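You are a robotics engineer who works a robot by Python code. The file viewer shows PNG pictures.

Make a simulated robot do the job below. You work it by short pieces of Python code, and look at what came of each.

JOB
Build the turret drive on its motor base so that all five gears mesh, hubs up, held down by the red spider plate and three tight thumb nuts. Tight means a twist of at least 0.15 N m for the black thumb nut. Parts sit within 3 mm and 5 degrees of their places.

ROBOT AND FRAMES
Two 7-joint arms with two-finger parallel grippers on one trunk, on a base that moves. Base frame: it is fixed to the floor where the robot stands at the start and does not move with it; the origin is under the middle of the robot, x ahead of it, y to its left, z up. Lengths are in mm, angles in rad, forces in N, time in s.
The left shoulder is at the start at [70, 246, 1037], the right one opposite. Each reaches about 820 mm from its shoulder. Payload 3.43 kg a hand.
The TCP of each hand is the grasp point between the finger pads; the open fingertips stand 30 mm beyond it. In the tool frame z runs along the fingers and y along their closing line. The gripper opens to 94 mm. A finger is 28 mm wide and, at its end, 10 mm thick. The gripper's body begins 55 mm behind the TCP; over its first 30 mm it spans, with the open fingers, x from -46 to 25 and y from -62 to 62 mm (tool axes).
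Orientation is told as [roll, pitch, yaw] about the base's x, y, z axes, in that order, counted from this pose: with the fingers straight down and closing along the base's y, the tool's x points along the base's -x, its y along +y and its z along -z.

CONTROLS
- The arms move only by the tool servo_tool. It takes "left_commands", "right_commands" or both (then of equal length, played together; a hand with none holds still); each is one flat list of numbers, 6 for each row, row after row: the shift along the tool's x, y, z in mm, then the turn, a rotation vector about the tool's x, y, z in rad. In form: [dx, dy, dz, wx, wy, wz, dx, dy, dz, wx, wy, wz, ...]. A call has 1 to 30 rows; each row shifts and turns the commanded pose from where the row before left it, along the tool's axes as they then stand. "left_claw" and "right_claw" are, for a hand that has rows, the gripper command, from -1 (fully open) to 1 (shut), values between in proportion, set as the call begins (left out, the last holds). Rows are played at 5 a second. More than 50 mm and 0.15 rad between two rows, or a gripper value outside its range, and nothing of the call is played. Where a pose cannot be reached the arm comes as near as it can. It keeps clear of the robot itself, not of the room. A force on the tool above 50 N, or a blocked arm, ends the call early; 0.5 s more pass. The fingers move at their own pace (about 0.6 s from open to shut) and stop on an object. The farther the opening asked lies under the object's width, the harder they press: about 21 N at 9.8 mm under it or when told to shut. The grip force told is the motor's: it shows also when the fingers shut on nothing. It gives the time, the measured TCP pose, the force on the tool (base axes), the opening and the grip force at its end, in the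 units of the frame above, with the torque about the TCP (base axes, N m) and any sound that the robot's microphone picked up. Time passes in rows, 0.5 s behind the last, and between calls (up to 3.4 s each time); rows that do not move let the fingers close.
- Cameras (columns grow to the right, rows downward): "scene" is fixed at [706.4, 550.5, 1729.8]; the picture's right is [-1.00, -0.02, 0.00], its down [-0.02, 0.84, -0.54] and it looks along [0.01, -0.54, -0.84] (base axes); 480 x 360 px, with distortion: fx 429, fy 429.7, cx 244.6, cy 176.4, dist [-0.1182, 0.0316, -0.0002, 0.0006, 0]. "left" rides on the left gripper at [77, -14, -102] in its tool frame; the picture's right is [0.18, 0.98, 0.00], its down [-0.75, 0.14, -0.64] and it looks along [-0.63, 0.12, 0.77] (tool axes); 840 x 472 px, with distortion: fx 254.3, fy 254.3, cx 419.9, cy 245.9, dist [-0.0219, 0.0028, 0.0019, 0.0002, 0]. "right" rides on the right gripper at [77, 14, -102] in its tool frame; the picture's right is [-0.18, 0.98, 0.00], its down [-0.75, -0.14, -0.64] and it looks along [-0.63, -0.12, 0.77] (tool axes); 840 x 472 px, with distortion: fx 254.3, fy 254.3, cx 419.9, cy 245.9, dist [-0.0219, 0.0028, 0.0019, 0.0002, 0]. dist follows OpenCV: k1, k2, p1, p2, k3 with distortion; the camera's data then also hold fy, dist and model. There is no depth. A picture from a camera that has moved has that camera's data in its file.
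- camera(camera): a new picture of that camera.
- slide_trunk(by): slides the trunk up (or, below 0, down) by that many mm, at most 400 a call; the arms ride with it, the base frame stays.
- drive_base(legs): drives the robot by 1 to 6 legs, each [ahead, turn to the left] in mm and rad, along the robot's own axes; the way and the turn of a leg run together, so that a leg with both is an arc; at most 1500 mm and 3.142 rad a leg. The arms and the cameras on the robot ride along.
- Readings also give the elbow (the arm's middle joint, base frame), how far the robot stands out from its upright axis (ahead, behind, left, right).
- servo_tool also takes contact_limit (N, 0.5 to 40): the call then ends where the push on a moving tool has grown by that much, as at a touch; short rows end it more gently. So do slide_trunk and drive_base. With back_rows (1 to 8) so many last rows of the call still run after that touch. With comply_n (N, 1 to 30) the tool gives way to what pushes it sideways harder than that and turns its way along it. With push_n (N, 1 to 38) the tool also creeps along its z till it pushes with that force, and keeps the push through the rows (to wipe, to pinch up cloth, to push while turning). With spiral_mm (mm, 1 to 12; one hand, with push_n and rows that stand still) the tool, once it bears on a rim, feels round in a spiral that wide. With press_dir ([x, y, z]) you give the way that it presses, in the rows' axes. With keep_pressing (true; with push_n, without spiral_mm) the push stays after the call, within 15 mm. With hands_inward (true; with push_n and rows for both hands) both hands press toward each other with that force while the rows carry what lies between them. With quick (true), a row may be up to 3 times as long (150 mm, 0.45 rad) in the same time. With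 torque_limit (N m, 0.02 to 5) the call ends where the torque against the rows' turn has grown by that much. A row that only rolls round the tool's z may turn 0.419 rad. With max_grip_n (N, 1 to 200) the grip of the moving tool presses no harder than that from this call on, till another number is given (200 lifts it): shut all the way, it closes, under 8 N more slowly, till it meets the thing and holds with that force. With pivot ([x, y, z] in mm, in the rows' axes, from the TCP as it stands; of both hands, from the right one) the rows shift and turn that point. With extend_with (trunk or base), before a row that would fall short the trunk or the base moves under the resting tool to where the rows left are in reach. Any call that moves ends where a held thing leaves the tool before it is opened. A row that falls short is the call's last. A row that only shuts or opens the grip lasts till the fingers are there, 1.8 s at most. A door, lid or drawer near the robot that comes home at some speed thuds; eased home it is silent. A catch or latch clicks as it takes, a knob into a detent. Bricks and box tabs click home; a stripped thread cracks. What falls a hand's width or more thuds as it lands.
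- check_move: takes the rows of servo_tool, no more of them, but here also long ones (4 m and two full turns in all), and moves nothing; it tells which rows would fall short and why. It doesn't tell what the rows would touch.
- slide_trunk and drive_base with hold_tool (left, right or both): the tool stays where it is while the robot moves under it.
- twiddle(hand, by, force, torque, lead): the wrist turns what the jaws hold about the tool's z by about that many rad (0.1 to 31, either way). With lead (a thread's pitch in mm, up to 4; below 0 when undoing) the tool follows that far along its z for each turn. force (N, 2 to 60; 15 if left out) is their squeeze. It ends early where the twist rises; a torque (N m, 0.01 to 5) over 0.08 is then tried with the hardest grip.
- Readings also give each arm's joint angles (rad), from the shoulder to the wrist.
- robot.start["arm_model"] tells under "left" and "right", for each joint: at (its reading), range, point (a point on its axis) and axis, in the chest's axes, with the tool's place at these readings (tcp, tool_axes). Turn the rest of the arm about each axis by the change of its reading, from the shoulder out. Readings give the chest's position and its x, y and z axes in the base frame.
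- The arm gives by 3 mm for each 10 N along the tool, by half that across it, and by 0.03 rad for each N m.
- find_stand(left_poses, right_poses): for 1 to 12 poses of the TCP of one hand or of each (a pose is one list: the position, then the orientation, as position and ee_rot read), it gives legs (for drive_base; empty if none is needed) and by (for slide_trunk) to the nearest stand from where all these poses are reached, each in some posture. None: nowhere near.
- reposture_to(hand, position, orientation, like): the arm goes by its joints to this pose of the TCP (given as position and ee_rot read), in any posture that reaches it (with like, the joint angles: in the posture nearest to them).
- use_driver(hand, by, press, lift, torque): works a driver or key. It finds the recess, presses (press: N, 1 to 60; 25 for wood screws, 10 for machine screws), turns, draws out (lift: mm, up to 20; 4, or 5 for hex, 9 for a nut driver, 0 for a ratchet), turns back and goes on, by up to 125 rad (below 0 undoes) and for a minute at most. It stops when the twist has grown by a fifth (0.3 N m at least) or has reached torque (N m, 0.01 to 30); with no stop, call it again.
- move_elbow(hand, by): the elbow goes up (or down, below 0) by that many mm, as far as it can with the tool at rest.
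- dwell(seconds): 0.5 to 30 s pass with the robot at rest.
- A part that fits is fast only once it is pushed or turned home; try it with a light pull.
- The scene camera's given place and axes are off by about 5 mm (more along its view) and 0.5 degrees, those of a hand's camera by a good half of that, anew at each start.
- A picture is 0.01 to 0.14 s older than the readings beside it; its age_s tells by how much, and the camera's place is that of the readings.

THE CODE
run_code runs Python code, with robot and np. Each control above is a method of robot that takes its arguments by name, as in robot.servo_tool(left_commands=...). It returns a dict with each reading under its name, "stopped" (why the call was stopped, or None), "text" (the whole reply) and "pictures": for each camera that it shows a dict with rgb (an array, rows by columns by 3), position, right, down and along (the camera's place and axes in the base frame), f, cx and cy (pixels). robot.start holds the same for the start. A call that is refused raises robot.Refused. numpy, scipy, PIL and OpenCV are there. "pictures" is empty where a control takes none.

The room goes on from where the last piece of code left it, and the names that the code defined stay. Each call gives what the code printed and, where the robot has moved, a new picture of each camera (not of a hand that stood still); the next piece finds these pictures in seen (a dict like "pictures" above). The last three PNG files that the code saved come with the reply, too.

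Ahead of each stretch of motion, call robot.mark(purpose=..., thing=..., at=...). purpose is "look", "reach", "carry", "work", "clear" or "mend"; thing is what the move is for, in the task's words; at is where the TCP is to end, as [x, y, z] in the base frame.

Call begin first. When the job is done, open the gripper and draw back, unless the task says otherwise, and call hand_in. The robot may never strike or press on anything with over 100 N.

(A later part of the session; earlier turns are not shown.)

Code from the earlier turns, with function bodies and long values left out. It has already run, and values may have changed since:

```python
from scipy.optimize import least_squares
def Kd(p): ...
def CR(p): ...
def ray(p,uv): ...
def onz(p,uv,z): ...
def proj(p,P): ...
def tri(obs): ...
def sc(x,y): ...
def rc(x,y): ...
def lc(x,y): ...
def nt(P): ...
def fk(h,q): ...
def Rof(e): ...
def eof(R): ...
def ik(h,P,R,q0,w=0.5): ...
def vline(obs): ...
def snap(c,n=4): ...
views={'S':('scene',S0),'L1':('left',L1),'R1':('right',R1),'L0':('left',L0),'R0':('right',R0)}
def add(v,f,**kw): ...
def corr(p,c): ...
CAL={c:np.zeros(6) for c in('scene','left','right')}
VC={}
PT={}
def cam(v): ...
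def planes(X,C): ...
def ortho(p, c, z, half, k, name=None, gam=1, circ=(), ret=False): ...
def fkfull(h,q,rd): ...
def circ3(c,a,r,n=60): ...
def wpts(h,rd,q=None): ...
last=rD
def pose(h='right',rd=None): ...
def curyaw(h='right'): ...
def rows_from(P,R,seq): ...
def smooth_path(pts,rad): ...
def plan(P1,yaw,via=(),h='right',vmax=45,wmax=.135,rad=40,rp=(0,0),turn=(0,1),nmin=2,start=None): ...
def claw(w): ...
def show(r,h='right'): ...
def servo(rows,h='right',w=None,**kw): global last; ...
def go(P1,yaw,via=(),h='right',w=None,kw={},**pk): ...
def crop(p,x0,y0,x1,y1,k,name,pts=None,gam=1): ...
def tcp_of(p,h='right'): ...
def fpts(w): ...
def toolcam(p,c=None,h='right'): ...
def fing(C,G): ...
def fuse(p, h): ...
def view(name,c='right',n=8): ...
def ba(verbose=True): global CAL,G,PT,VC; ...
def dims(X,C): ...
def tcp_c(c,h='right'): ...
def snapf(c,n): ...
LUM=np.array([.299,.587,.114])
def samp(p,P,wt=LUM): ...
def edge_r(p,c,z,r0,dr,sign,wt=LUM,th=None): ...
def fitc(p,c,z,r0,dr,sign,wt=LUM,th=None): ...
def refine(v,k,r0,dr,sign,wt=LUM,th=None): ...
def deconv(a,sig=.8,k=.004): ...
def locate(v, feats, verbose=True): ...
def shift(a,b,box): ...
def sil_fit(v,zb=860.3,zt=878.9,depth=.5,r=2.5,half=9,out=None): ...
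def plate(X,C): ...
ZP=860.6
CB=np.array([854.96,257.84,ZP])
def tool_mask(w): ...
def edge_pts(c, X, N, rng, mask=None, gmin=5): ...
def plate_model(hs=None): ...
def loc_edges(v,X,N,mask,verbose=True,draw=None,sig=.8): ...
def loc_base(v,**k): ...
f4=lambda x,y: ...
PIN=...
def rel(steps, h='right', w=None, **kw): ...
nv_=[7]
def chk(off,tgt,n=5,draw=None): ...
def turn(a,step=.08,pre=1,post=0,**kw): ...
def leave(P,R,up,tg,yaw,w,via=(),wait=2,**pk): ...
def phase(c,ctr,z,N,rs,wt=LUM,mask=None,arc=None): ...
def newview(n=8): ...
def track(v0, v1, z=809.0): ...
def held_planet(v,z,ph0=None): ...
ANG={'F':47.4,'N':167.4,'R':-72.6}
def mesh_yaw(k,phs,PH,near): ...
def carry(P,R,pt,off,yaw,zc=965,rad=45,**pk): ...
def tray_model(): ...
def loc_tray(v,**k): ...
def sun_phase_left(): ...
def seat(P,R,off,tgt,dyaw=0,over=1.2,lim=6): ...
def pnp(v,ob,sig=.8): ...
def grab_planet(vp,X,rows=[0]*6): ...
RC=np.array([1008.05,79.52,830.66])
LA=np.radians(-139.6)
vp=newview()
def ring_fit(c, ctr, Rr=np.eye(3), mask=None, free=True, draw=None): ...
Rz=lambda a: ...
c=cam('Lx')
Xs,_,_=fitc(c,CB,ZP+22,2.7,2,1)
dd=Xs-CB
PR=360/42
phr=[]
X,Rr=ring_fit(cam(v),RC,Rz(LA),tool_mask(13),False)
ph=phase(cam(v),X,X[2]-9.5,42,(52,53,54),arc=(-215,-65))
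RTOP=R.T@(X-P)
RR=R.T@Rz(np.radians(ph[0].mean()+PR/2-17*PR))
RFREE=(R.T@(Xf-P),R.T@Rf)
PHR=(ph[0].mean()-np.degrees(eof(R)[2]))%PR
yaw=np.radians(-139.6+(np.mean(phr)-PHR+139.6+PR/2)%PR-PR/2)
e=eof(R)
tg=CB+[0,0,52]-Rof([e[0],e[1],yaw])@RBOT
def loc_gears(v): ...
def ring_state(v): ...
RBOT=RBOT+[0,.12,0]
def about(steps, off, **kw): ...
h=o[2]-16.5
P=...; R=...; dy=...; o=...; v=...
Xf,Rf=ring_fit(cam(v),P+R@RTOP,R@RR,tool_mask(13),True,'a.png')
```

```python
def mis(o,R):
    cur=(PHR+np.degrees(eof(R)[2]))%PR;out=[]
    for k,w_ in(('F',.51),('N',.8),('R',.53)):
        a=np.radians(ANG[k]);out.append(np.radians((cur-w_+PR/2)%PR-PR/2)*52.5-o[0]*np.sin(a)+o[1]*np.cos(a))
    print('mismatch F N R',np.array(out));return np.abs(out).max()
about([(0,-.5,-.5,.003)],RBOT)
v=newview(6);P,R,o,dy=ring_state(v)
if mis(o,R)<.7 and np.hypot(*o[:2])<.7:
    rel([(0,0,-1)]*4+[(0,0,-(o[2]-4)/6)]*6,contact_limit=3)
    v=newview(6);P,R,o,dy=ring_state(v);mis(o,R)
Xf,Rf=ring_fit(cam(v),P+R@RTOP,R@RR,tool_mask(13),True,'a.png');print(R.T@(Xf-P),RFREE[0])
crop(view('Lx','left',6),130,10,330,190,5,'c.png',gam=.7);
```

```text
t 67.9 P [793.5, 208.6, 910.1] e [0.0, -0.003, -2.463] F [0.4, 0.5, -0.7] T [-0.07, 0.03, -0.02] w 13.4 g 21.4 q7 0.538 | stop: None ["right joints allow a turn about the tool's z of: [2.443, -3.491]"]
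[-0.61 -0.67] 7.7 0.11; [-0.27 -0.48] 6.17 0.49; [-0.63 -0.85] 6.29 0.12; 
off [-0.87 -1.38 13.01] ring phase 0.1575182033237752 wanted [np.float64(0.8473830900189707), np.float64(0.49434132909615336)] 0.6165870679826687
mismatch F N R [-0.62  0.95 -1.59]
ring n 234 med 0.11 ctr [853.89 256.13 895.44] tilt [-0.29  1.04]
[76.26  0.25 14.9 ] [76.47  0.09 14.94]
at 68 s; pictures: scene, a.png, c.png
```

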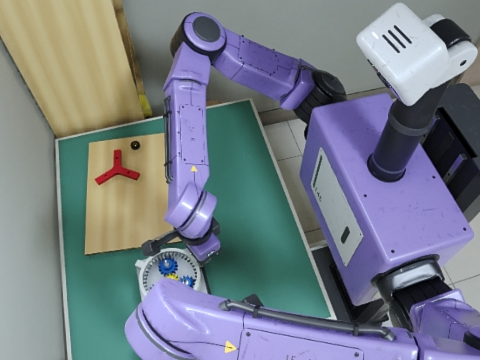

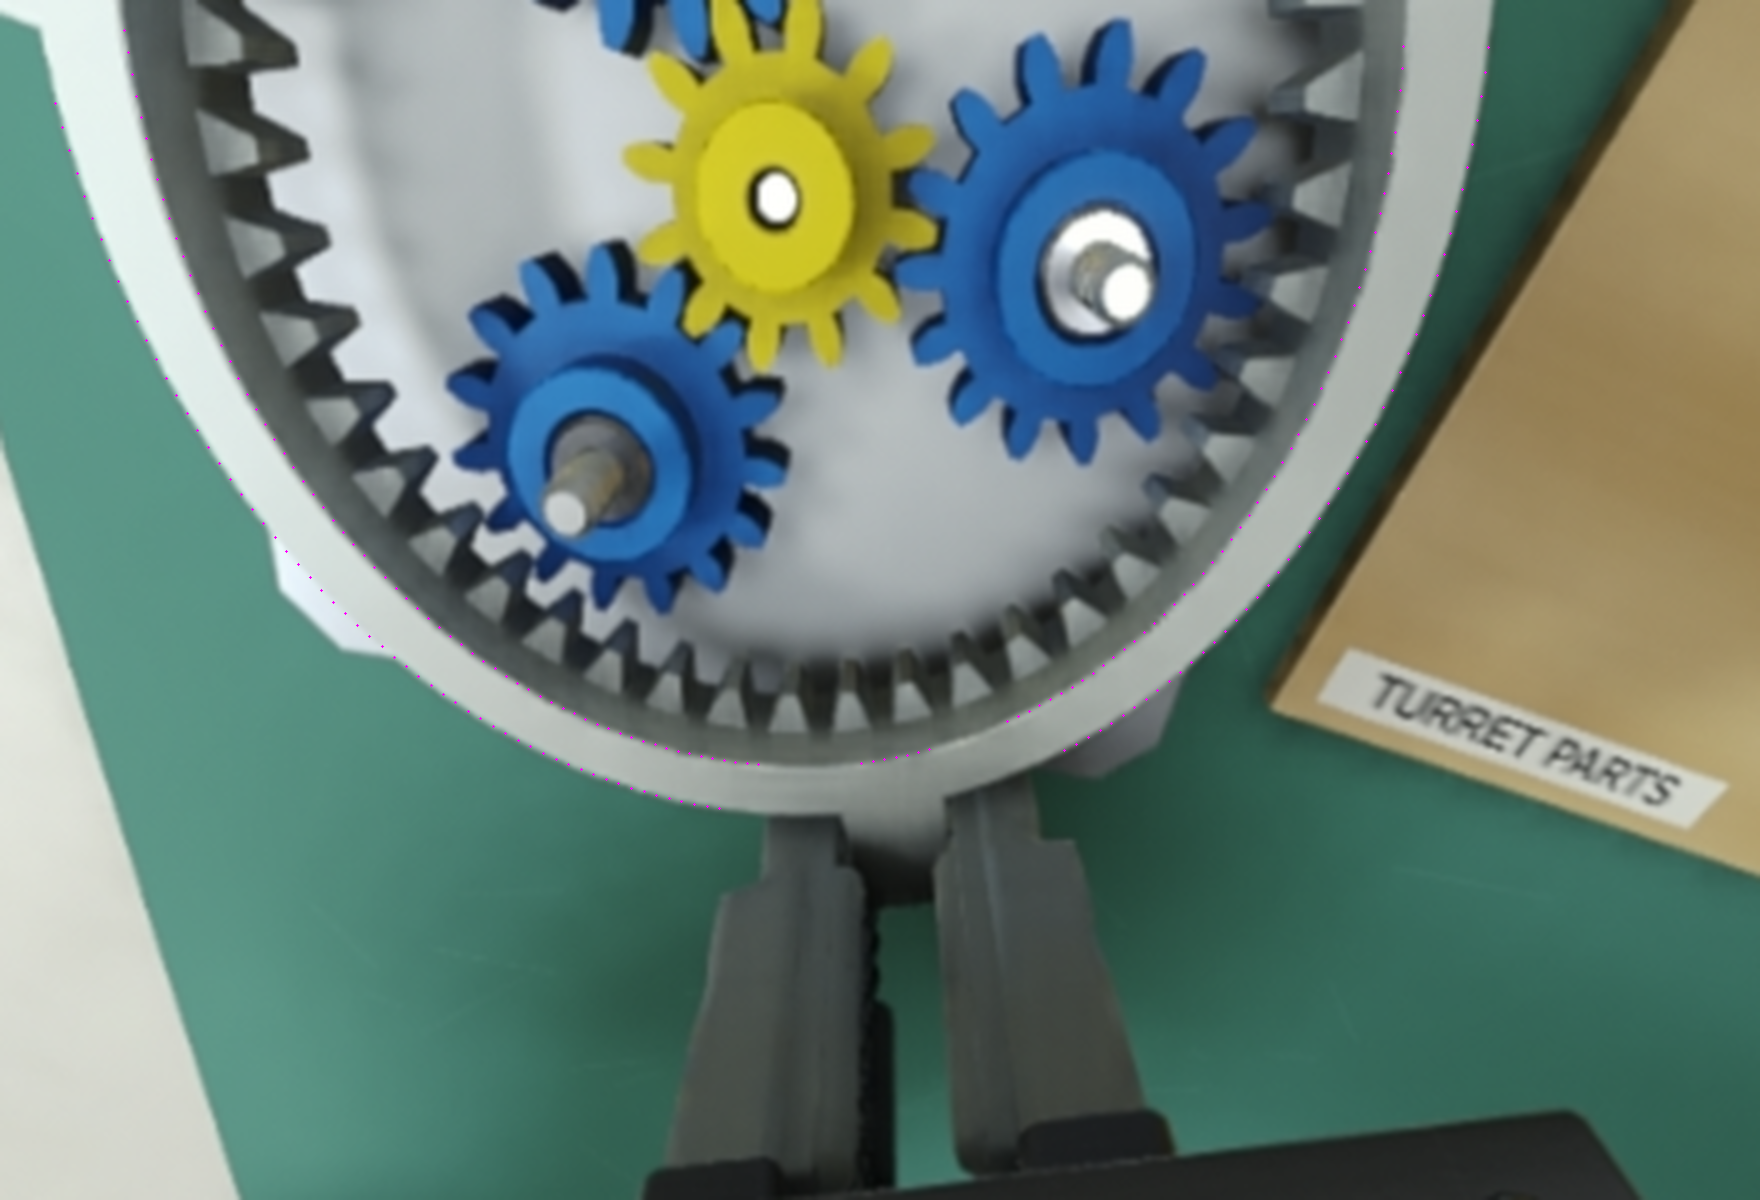

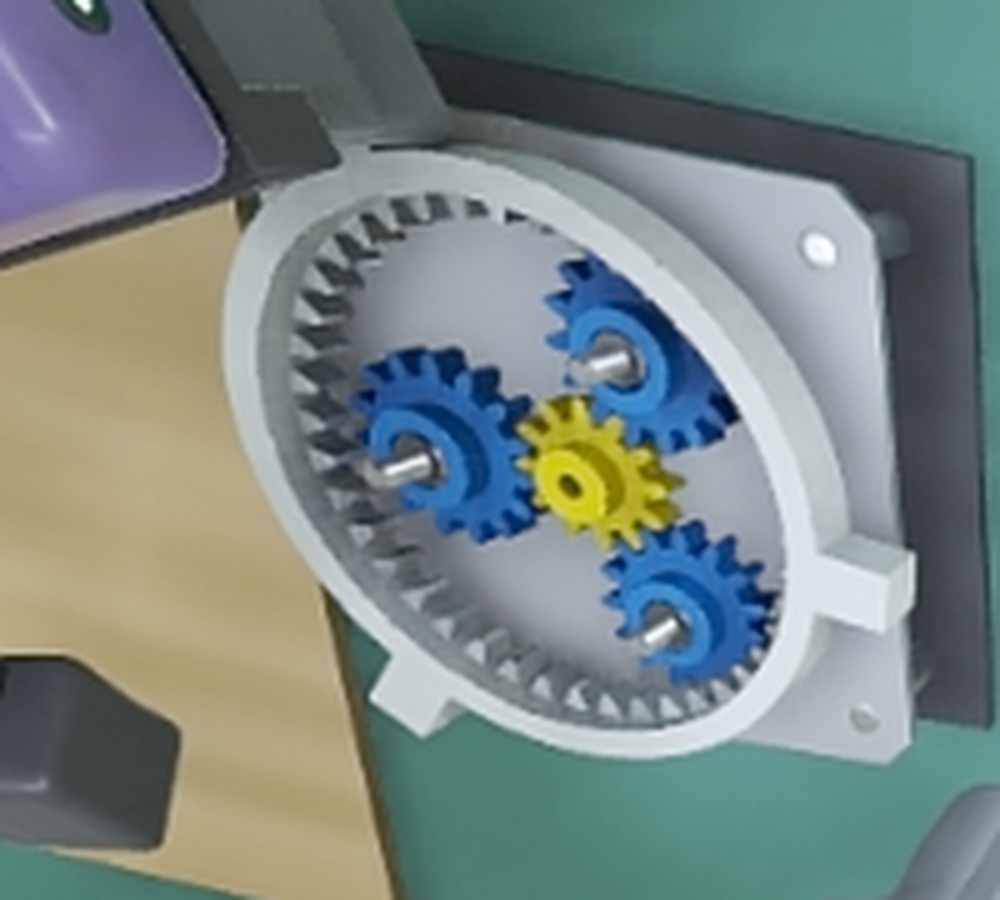

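```python
print([views['R%d'%i][1]['rd']['right_joint angles'] for i in range(31,nv_[0]+1)])
print([views['R%d'%i][1]['rd']['chest position'] for i in range(31,nv_[0]+1)])
print([(views['R%d'%i][1]['rd']['right_position'],tcp_c(cam('R%d'%i))[0]) for i in range(31,nv_[0]+1)])
about([(.35,.45,0,.003)]*2,RBOT)
v=newview(6);P,R,o,dy=ring_state(v)
if mis(o,R)<.8 and np.hypot(*o[:2])<.7:
    rel([(0,0,-1)]*4+[(0,0,-(o[2]-4)/6)]*6,contact_limit=3)
    v=newview(6);P,R,o,dy=ring_state(v);mis(o,R)
Xf,Rf=ring_fit(cam(v),P+R@RTOP,R@RR,tool_mask(13),True,'a.png');print(R.T@(Xf-P),RFREE[0])
```

```text
[[2.199, 0.407, 1.253, 1.899, 1.62, 1.632, 0.466], [2.14, 0.405, 1.216, 1.932, 1.576, 1.557, 0.524], [2.136, 0.4, 1.215, 1.927, 1.576, 1.555, 0.534], [2.136, 0.405, 1.215, 1.936, 1.574, 1.552, 0.538]]
[[407.7, 110.3, 1036.9], [407.8, 110.4, 1036.9], [407.8, 110.5, 1036.9], [407.7, 110.4, 1036.9]]
[([794.5, 210.6, 949.1], array([794.37, 210.3 , 949.34])), ([795.2, 210.1, 913.0], array([795.46, 208.79, 913.5 ])), ([794.8, 211.4, 912.4], array([795.51, 210.21, 911.88])), ([793.5, 208.6, 910.1], array([794.41, 208.47, 910.56]))]
t 68.9 P [795.7, 209.3, 910.8] e [0.005, 0.002, -2.452] F [0.0, 1.0, -1.6] T [-0.05, 0.07, -0.02] w 13.4 g 20.5 q7 0.529 | stop: None ["right joints allow a turn about the tool's z of: [2.443, -3.491]"]
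[ 0.02 -0.38] 7.68 0.11; [ 0.37 -0.33] 6.07 0.47; [ 0.04 -0.54] 6.3 0.15; 
off [ 0.65 -0.99 13.51] ring phase 0.7958307729108753 wanted [np.float64(0.8770919227591971), np.float64(0.5523090504736619)] 0.6458125860219136
mismatch F N R [-0.89  0.82  0.57]
ring n 233 med 0.11 ctr [855.36 256.69 895.95] tilt [-0.19  0.76]
[76.43  0.18 14.9 ] [76.47  0.09 14.94]
at 69 s; pictures: scene, a.png
```

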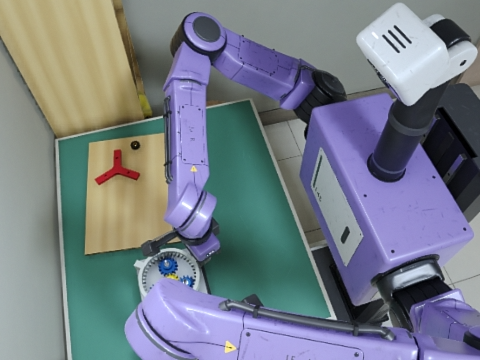

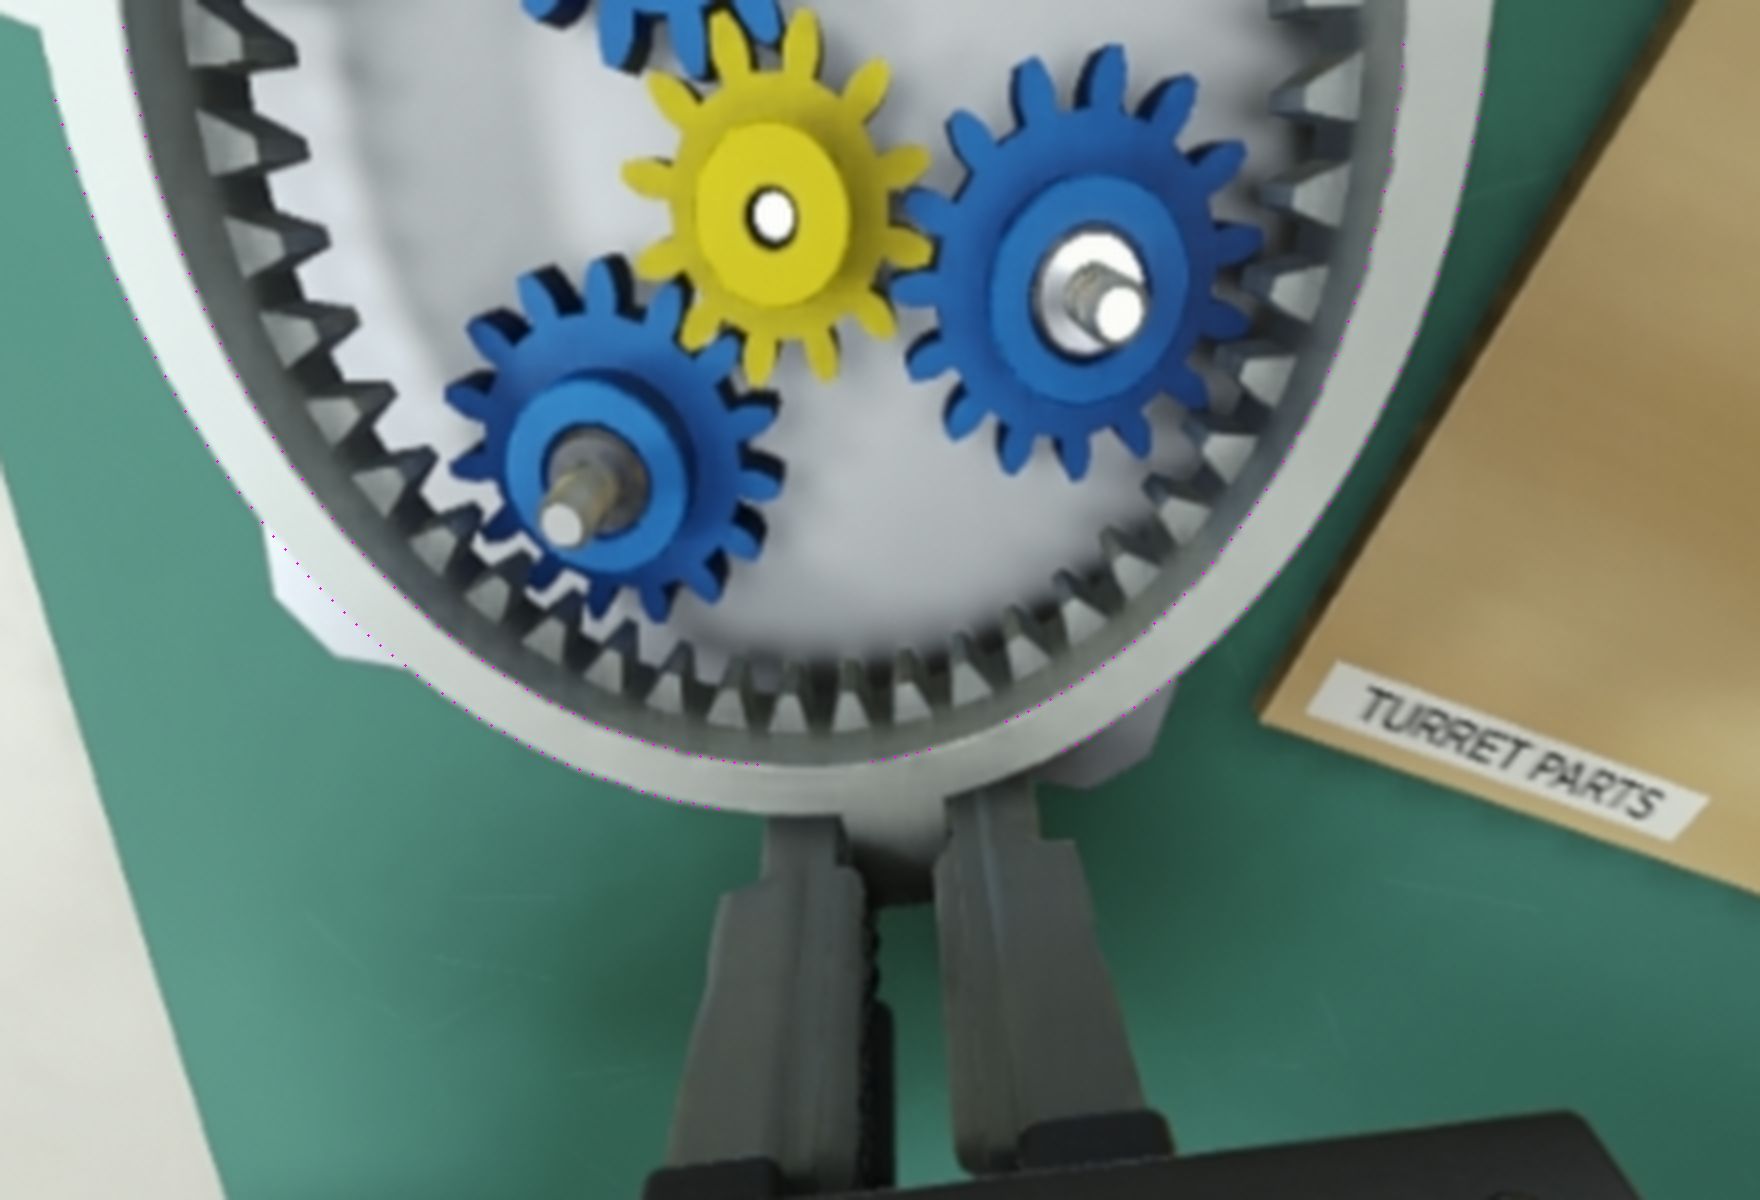

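```python
rel([(-.5,.45,-.3),(0,0,-.6),(0,0,-.8),(0,0,-1),(0,0,-1.2)]+[(0,0,-1.6)]*6,contact_limit=2.5)
v=newview(6);P,R,o,dy=ring_state(v);mis(o,R)
Xf,Rf=ring_fit(cam(v),P+R@RTOP,R@RR,tool_mask(13),True,'a.png');print(R.T@(Xf-P),RFREE[0])
crop(view('Lx','left',6),130,10,330,190,5,'c.png',gam=.7);
```

```text
t 71.9 P [795.4, 209.2, 898.0] e [0.005, 0.002, -2.454] F [0.4, -0.7, 0.1] T [-0.02, 0.02, -0.02] w 13.4 g 21.0 q7 0.553 | stop: stopped in row 11 (right hand): the force on the tool changed by as much as was asked; the commanded pose now lies on the row's line, as far along as the tool got ["right joints allow a turn about the tool's z of: [2.443, -3.491]", "stopped in row 11 (right hand): the force on the tool changed by as much as was asked; the commanded pose now lies on the row's line, as far along as the tool got"]
[-0.02 -0.44] 7.74 0.12; [ 0.31 -0.33] 6.07 0.35; [ 0.44 -0.62] 6.36 0.33; 
off [-0.03 -0.18  0.15] ring phase 0.6762745828387438 wanted [np.float64(0.7349336743202652), np.float64(0.8257753738937925)] 0.6895819443489799
mismatch F N R [0.05 0.07 0.05]
ring n 228 med 0.13 ctr [854.59 257.54 882.57] tilt [-0.02  0.86]
[76.39  0.08 14.91] [76.47  0.09 14.94]
at 72 s; pictures: scene, right, a.png, c.png
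```

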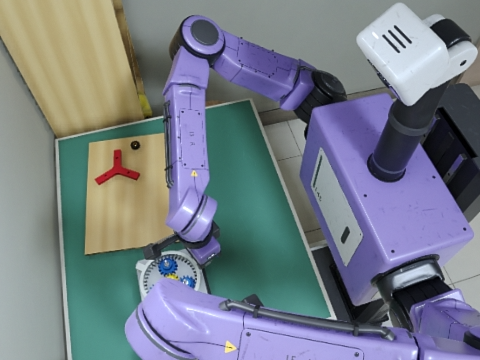

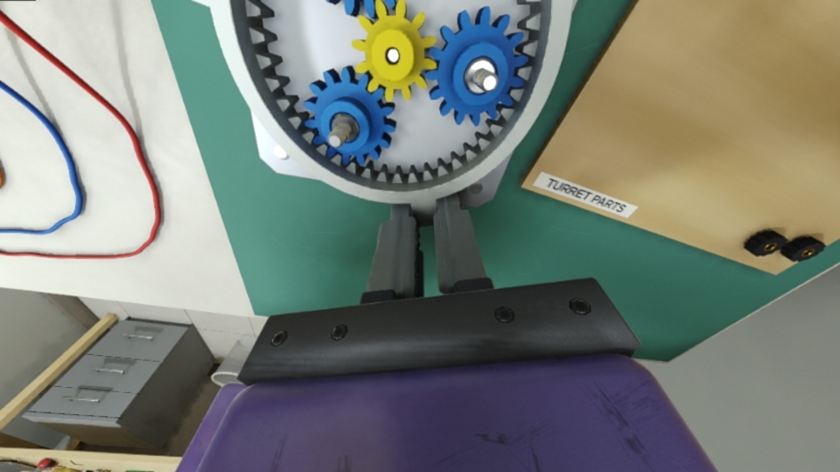

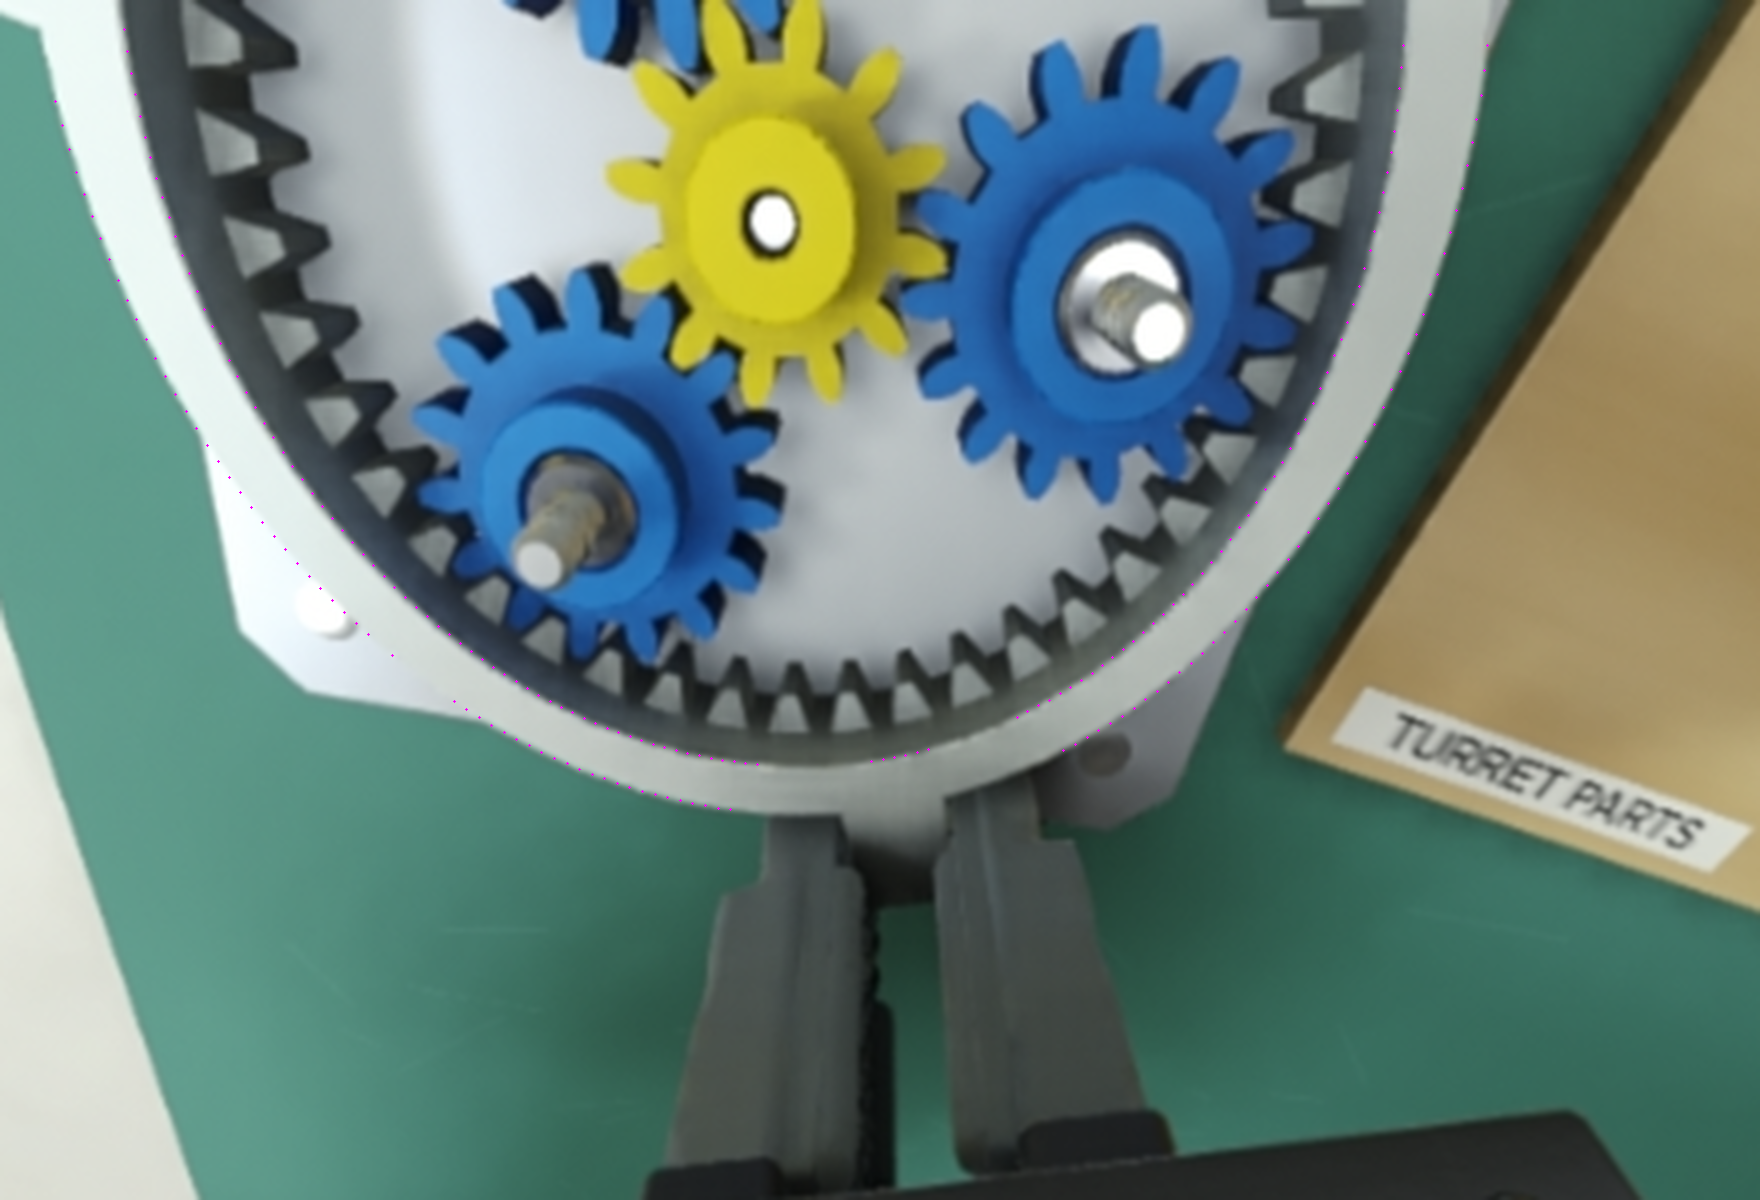

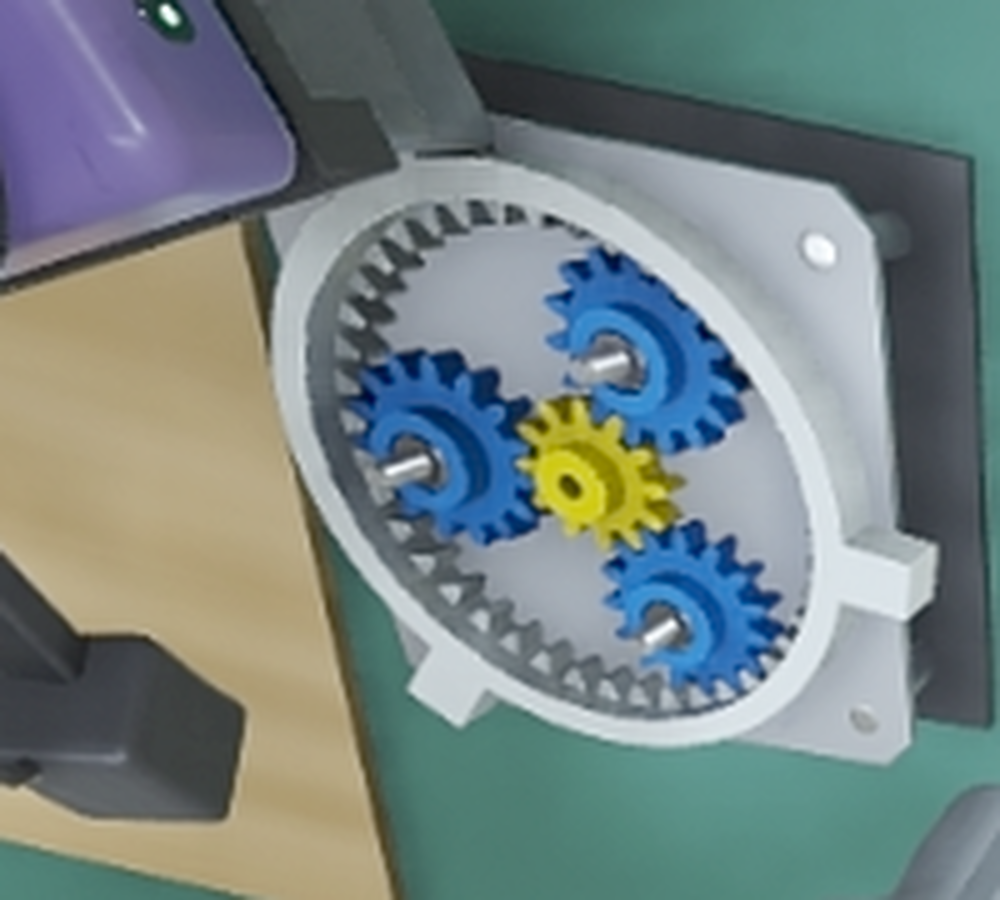

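```python
SC=(PT['sh1']+PT['sh2']+PT['sh3'])/3
SA=np.mean([np.arctan2(*(PT[k]-SC)[1::-1])-np.radians(j) for k,j in(('sh1',0),('sh2',120),('sh3',240))]);print(SC,np.degrees(SA))
ortho(cam('R22'),SC,SC[2],75,6,'b.png',circ=[(*SC[:2],rr) for rr in(9,65)])
robot.mark(purpose='clear',thing='ring gear',at=[795,209,935])
servo([0]*6,w=34)
tg=np.r_[SC[:2]+33*np.array([np.cos(SA),np.sin(SA)]),842.2]
robot.mark(purpose='reach',thing='red spider plate',at=tg.round().tolist())
u=np.array([np.cos(yaw),np.sin(yaw),0])
go(tg,SA,via=[P+u*5+[0,0,16],P+u*9+[0,0,52],tg+[0,0,85]],start=(P,R),rad=40,turn=(.14,.8))
vp=newview();P,R=loc_tray(vp)
locate(vp,[(k,3.5,1.2,1,LUM) for k in('sh1','sh2','sh3')]);P,R=tcp_c(cam(vp));print([R.T@(PT[k]-P) for k in('sh1','sh2','sh3')])
fa=crop(views[vp][1],200,0,640,300,4,'a.png',proj(cam(vp),np.array(list(PT.values()))))
crop(view('Lx','left',6),130,10,330,190,5,'c.png',gam=.7);
```

```text
[1037.51  -53.99  817.9 ] -79.57714551919197
t 72.5 P [795.5, 209.2, 897.8] e [0.005, 0.002, -2.454] F [0.8, 0.3, 0.4] T [0.0, -0.03, 0.01] w 34.6 g 0.0 q7 0.552 | stop: None ["right joints allow a turn about the tool's z of: [2.443, -3.491]"]
t 76.0 P [1044.7, -87.4, 841.7] e [-0.004, 0.005, -1.389] F [-0.6, -1.5, -0.3] T [0.01, 0.0, -0.01] w 34.6 g 0.0 q7 -1.536 | stop: None ["right joints allow a turn about the tool's z of: [4.538, -1.396]"]
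R37 n 153 med px 0.1 corr [-0.3   0.29 -0.26] [ 0.01  0.   -0.11] tcp [1044.29  -87.71  841.9 ] [-0.0059, 0.005, -1.3873]
sh1 3.45 0.1; sh2 3.52 0.04; sh3 3.5 0.05; 
res px [ 0.14  0.05 -0.11 -0.14 -0.01  0.11] corr [-0.65  0.22 -0.15] [-0.01  0.01 -0.04] tcp [1043.97  -87.76  841.8 ]
[array([ 0.52, -0.13, 23.91]), array([51.13, 29.14, 23.98]), array([ 51.17, -29.3 ,  24.28])]
at 76 s; pictures: scene, right, b.png, a.png, c.png
```

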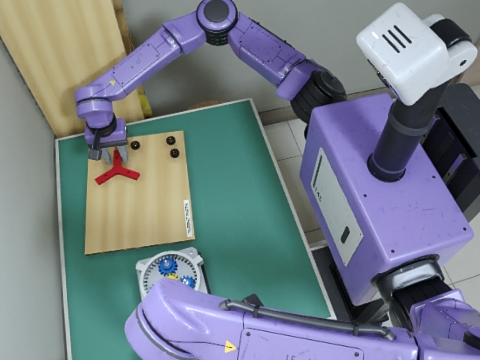

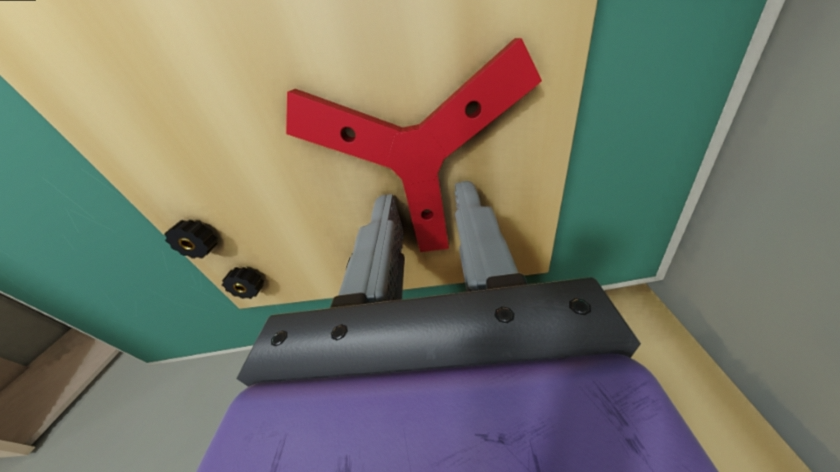

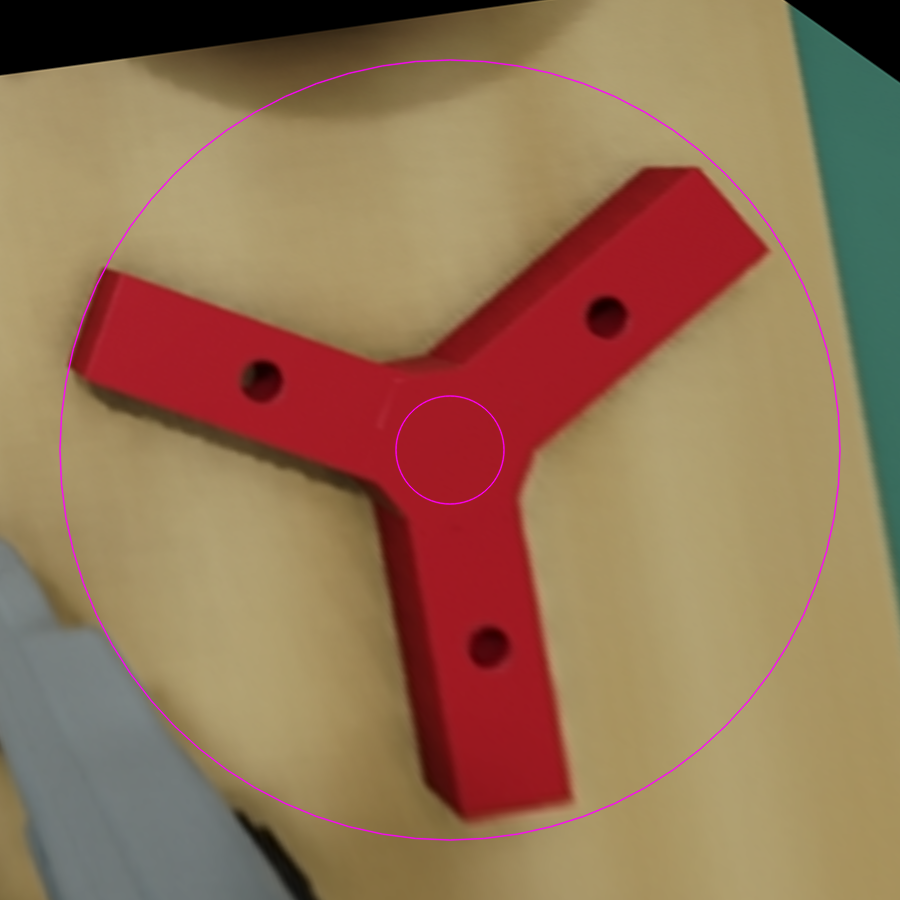

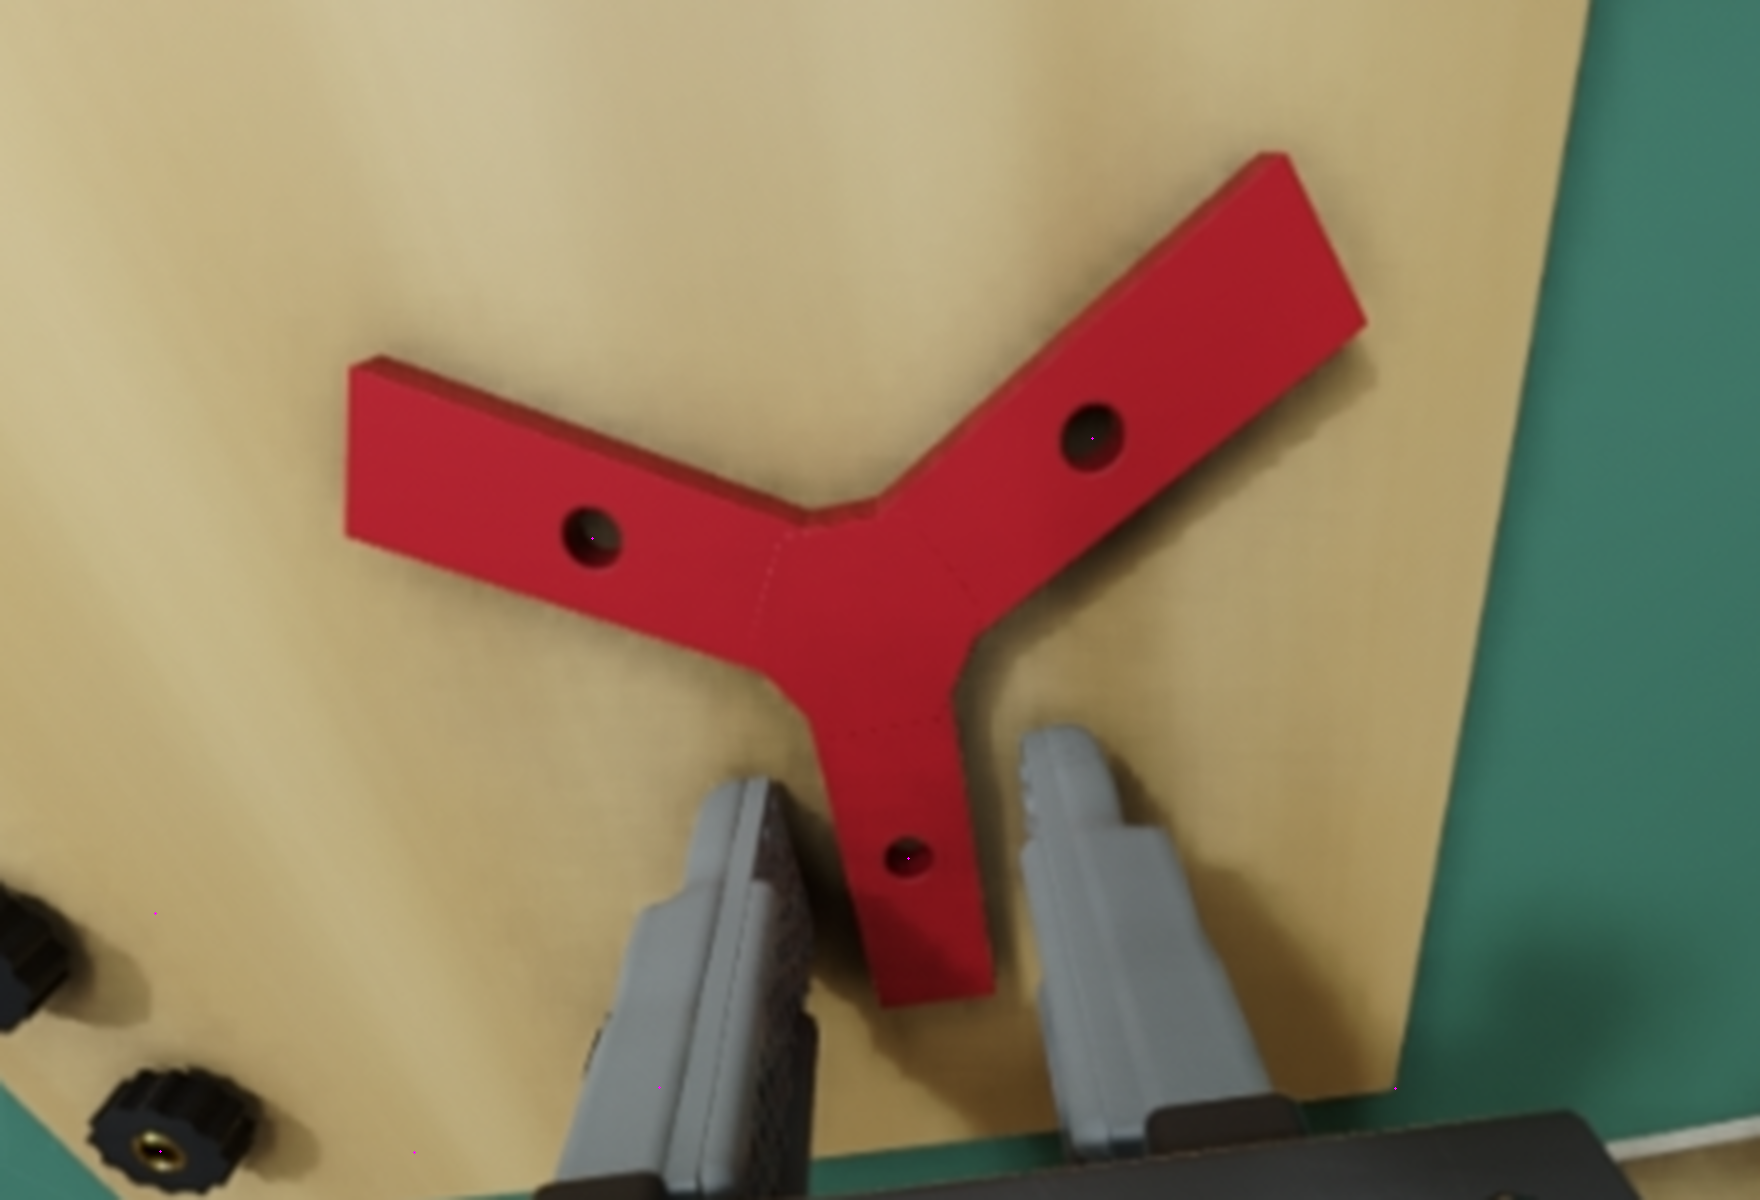

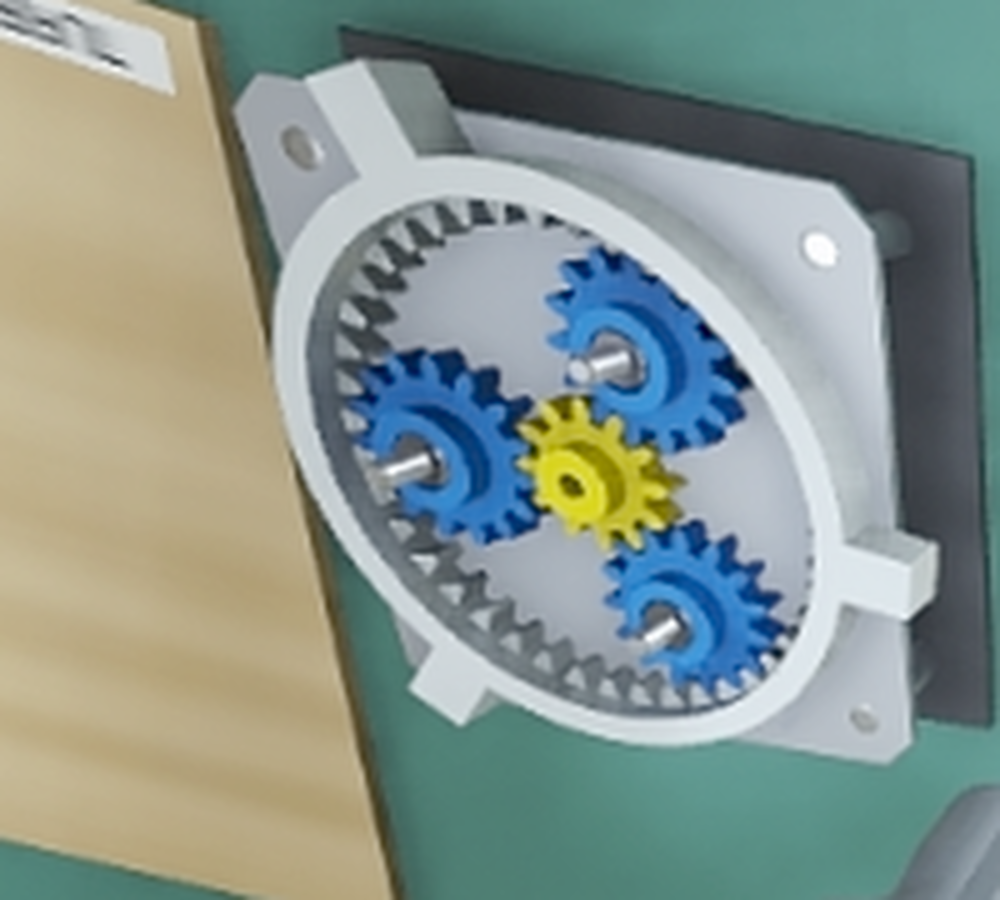

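```python
servo([0]*6,w=0)
v=newview(8);locate(v,[(k,3.5,1.2,1,LUM) for k in('sh1','sh2','sh3')]);P,R=tcp_c(cam(v))
SH=np.array([R.T@(PT[k]-P) for k in('sh1','sh2','sh3')]);SBOT=R.T@(SC-[0,0,8.4]-P);print(SH,SBOT)
yaw=eof(R)[2]+np.radians(ANG['R'])-SA;print(np.degrees(yaw))
assert 15<last['right_width']<19
Rt=Rz(np.radians(ANG['R'])-SA)@R;tg=CB+[0,0,43]-Rt@SBOT
robot.mark(purpose='carry',thing='red spider plate',at=(tg-[0,0,20]).round().tolist())
go(tg,yaw,via=[P+[0,0,85],tg+[45,-80,28],tg+[0,0,26]],start=(P,R),rp=eof(Rt)[:2],rad=50,vmax=40)
def spider_state(v):
    c=cam(v);P,R=tcp_c(c);Hs=np.array([fitc(c,P+R@h,(P+R@h)[2],3.5,1.2,1,(1,-.5,-.5))[0] for h in SH])
    print('in hand',((Hs-P)@R-SH).ravel())
    o=P+R@SBOT-CB;d=np.array([P+R@(h+SBOT-SH.mean(0))-PIN[k] for h,k in zip(SH,'RFN')]);print('off',o,'holes',d.ravel());return P,R,o
v=newview(8);loc_base(v,draw='a.png');P,R,o=spider_state(v)
X,Rr=ring_fit(cam(v),CB+[0,0,21.7],Rz(np.radians(-140.6)),tool_mask(17),False);print(X-CB)
```

```text
t 76.5 P [1044.7, -87.4, 841.6] e [-0.004, 0.005, -1.389] F [-1.1, -0.1, 0.7] T [0.01, -0.01, -0.01] w 18.5 g 21.2 q7 -1.534 | stop: None ["right joints allow a turn about the tool's z of: [4.538, -1.396]"]
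sh1 3.38 0.13; sh2 3.52 0.05; sh3 3.5 0.04; 
res px [ 0.19  0.08 -0.16 -0.16  0.    0.09] corr [-0.73  0.26 -0.12] [-0.01  0.01 -0.04] tcp [1043.92  -87.85  841.7 ]
[[  0.61  -0.06  23.81]
 [ 51.21  29.21  23.89]
 [ 51.25 -29.24  24.17]] [34.32  0.01 32.36]
-72.55513870842117
t 79.8 P [863.2, 227.1, 932.0] e [-0.002, 0.005, -1.265] F [-0.2, -0.7, 0.6] T [0.01, 0.01, 0.02] w 18.5 g 20.7 q7 -0.899 | stop: None ["right joints allow a turn about the tool's z of: [3.84, -2.094]"]
R39 n 75 med px 0.09 corr [ 0.39 -0.42 -0.32] [ 0. -0.  0.] tcp [863.49 227.74 932.25] [0.0001, 0.0046, -1.2657]
in hand [ 0.02 -0.02  0.   -0.04  0.02 -0.   -0.12  0.04 -0.  ]
off [-1.81  2.78 39.45] holes [-1.79  2.78 39.44 -1.83  2.79 39.6  -1.8   2.76 39.31]
ring n 270 med 0.2 ctr [855.25 257.67 882.3 ] tilt [ 0. -0.]
[ 0.29 -0.17 21.7 ]
at 80 s; pictures: scene, right, a.png
```

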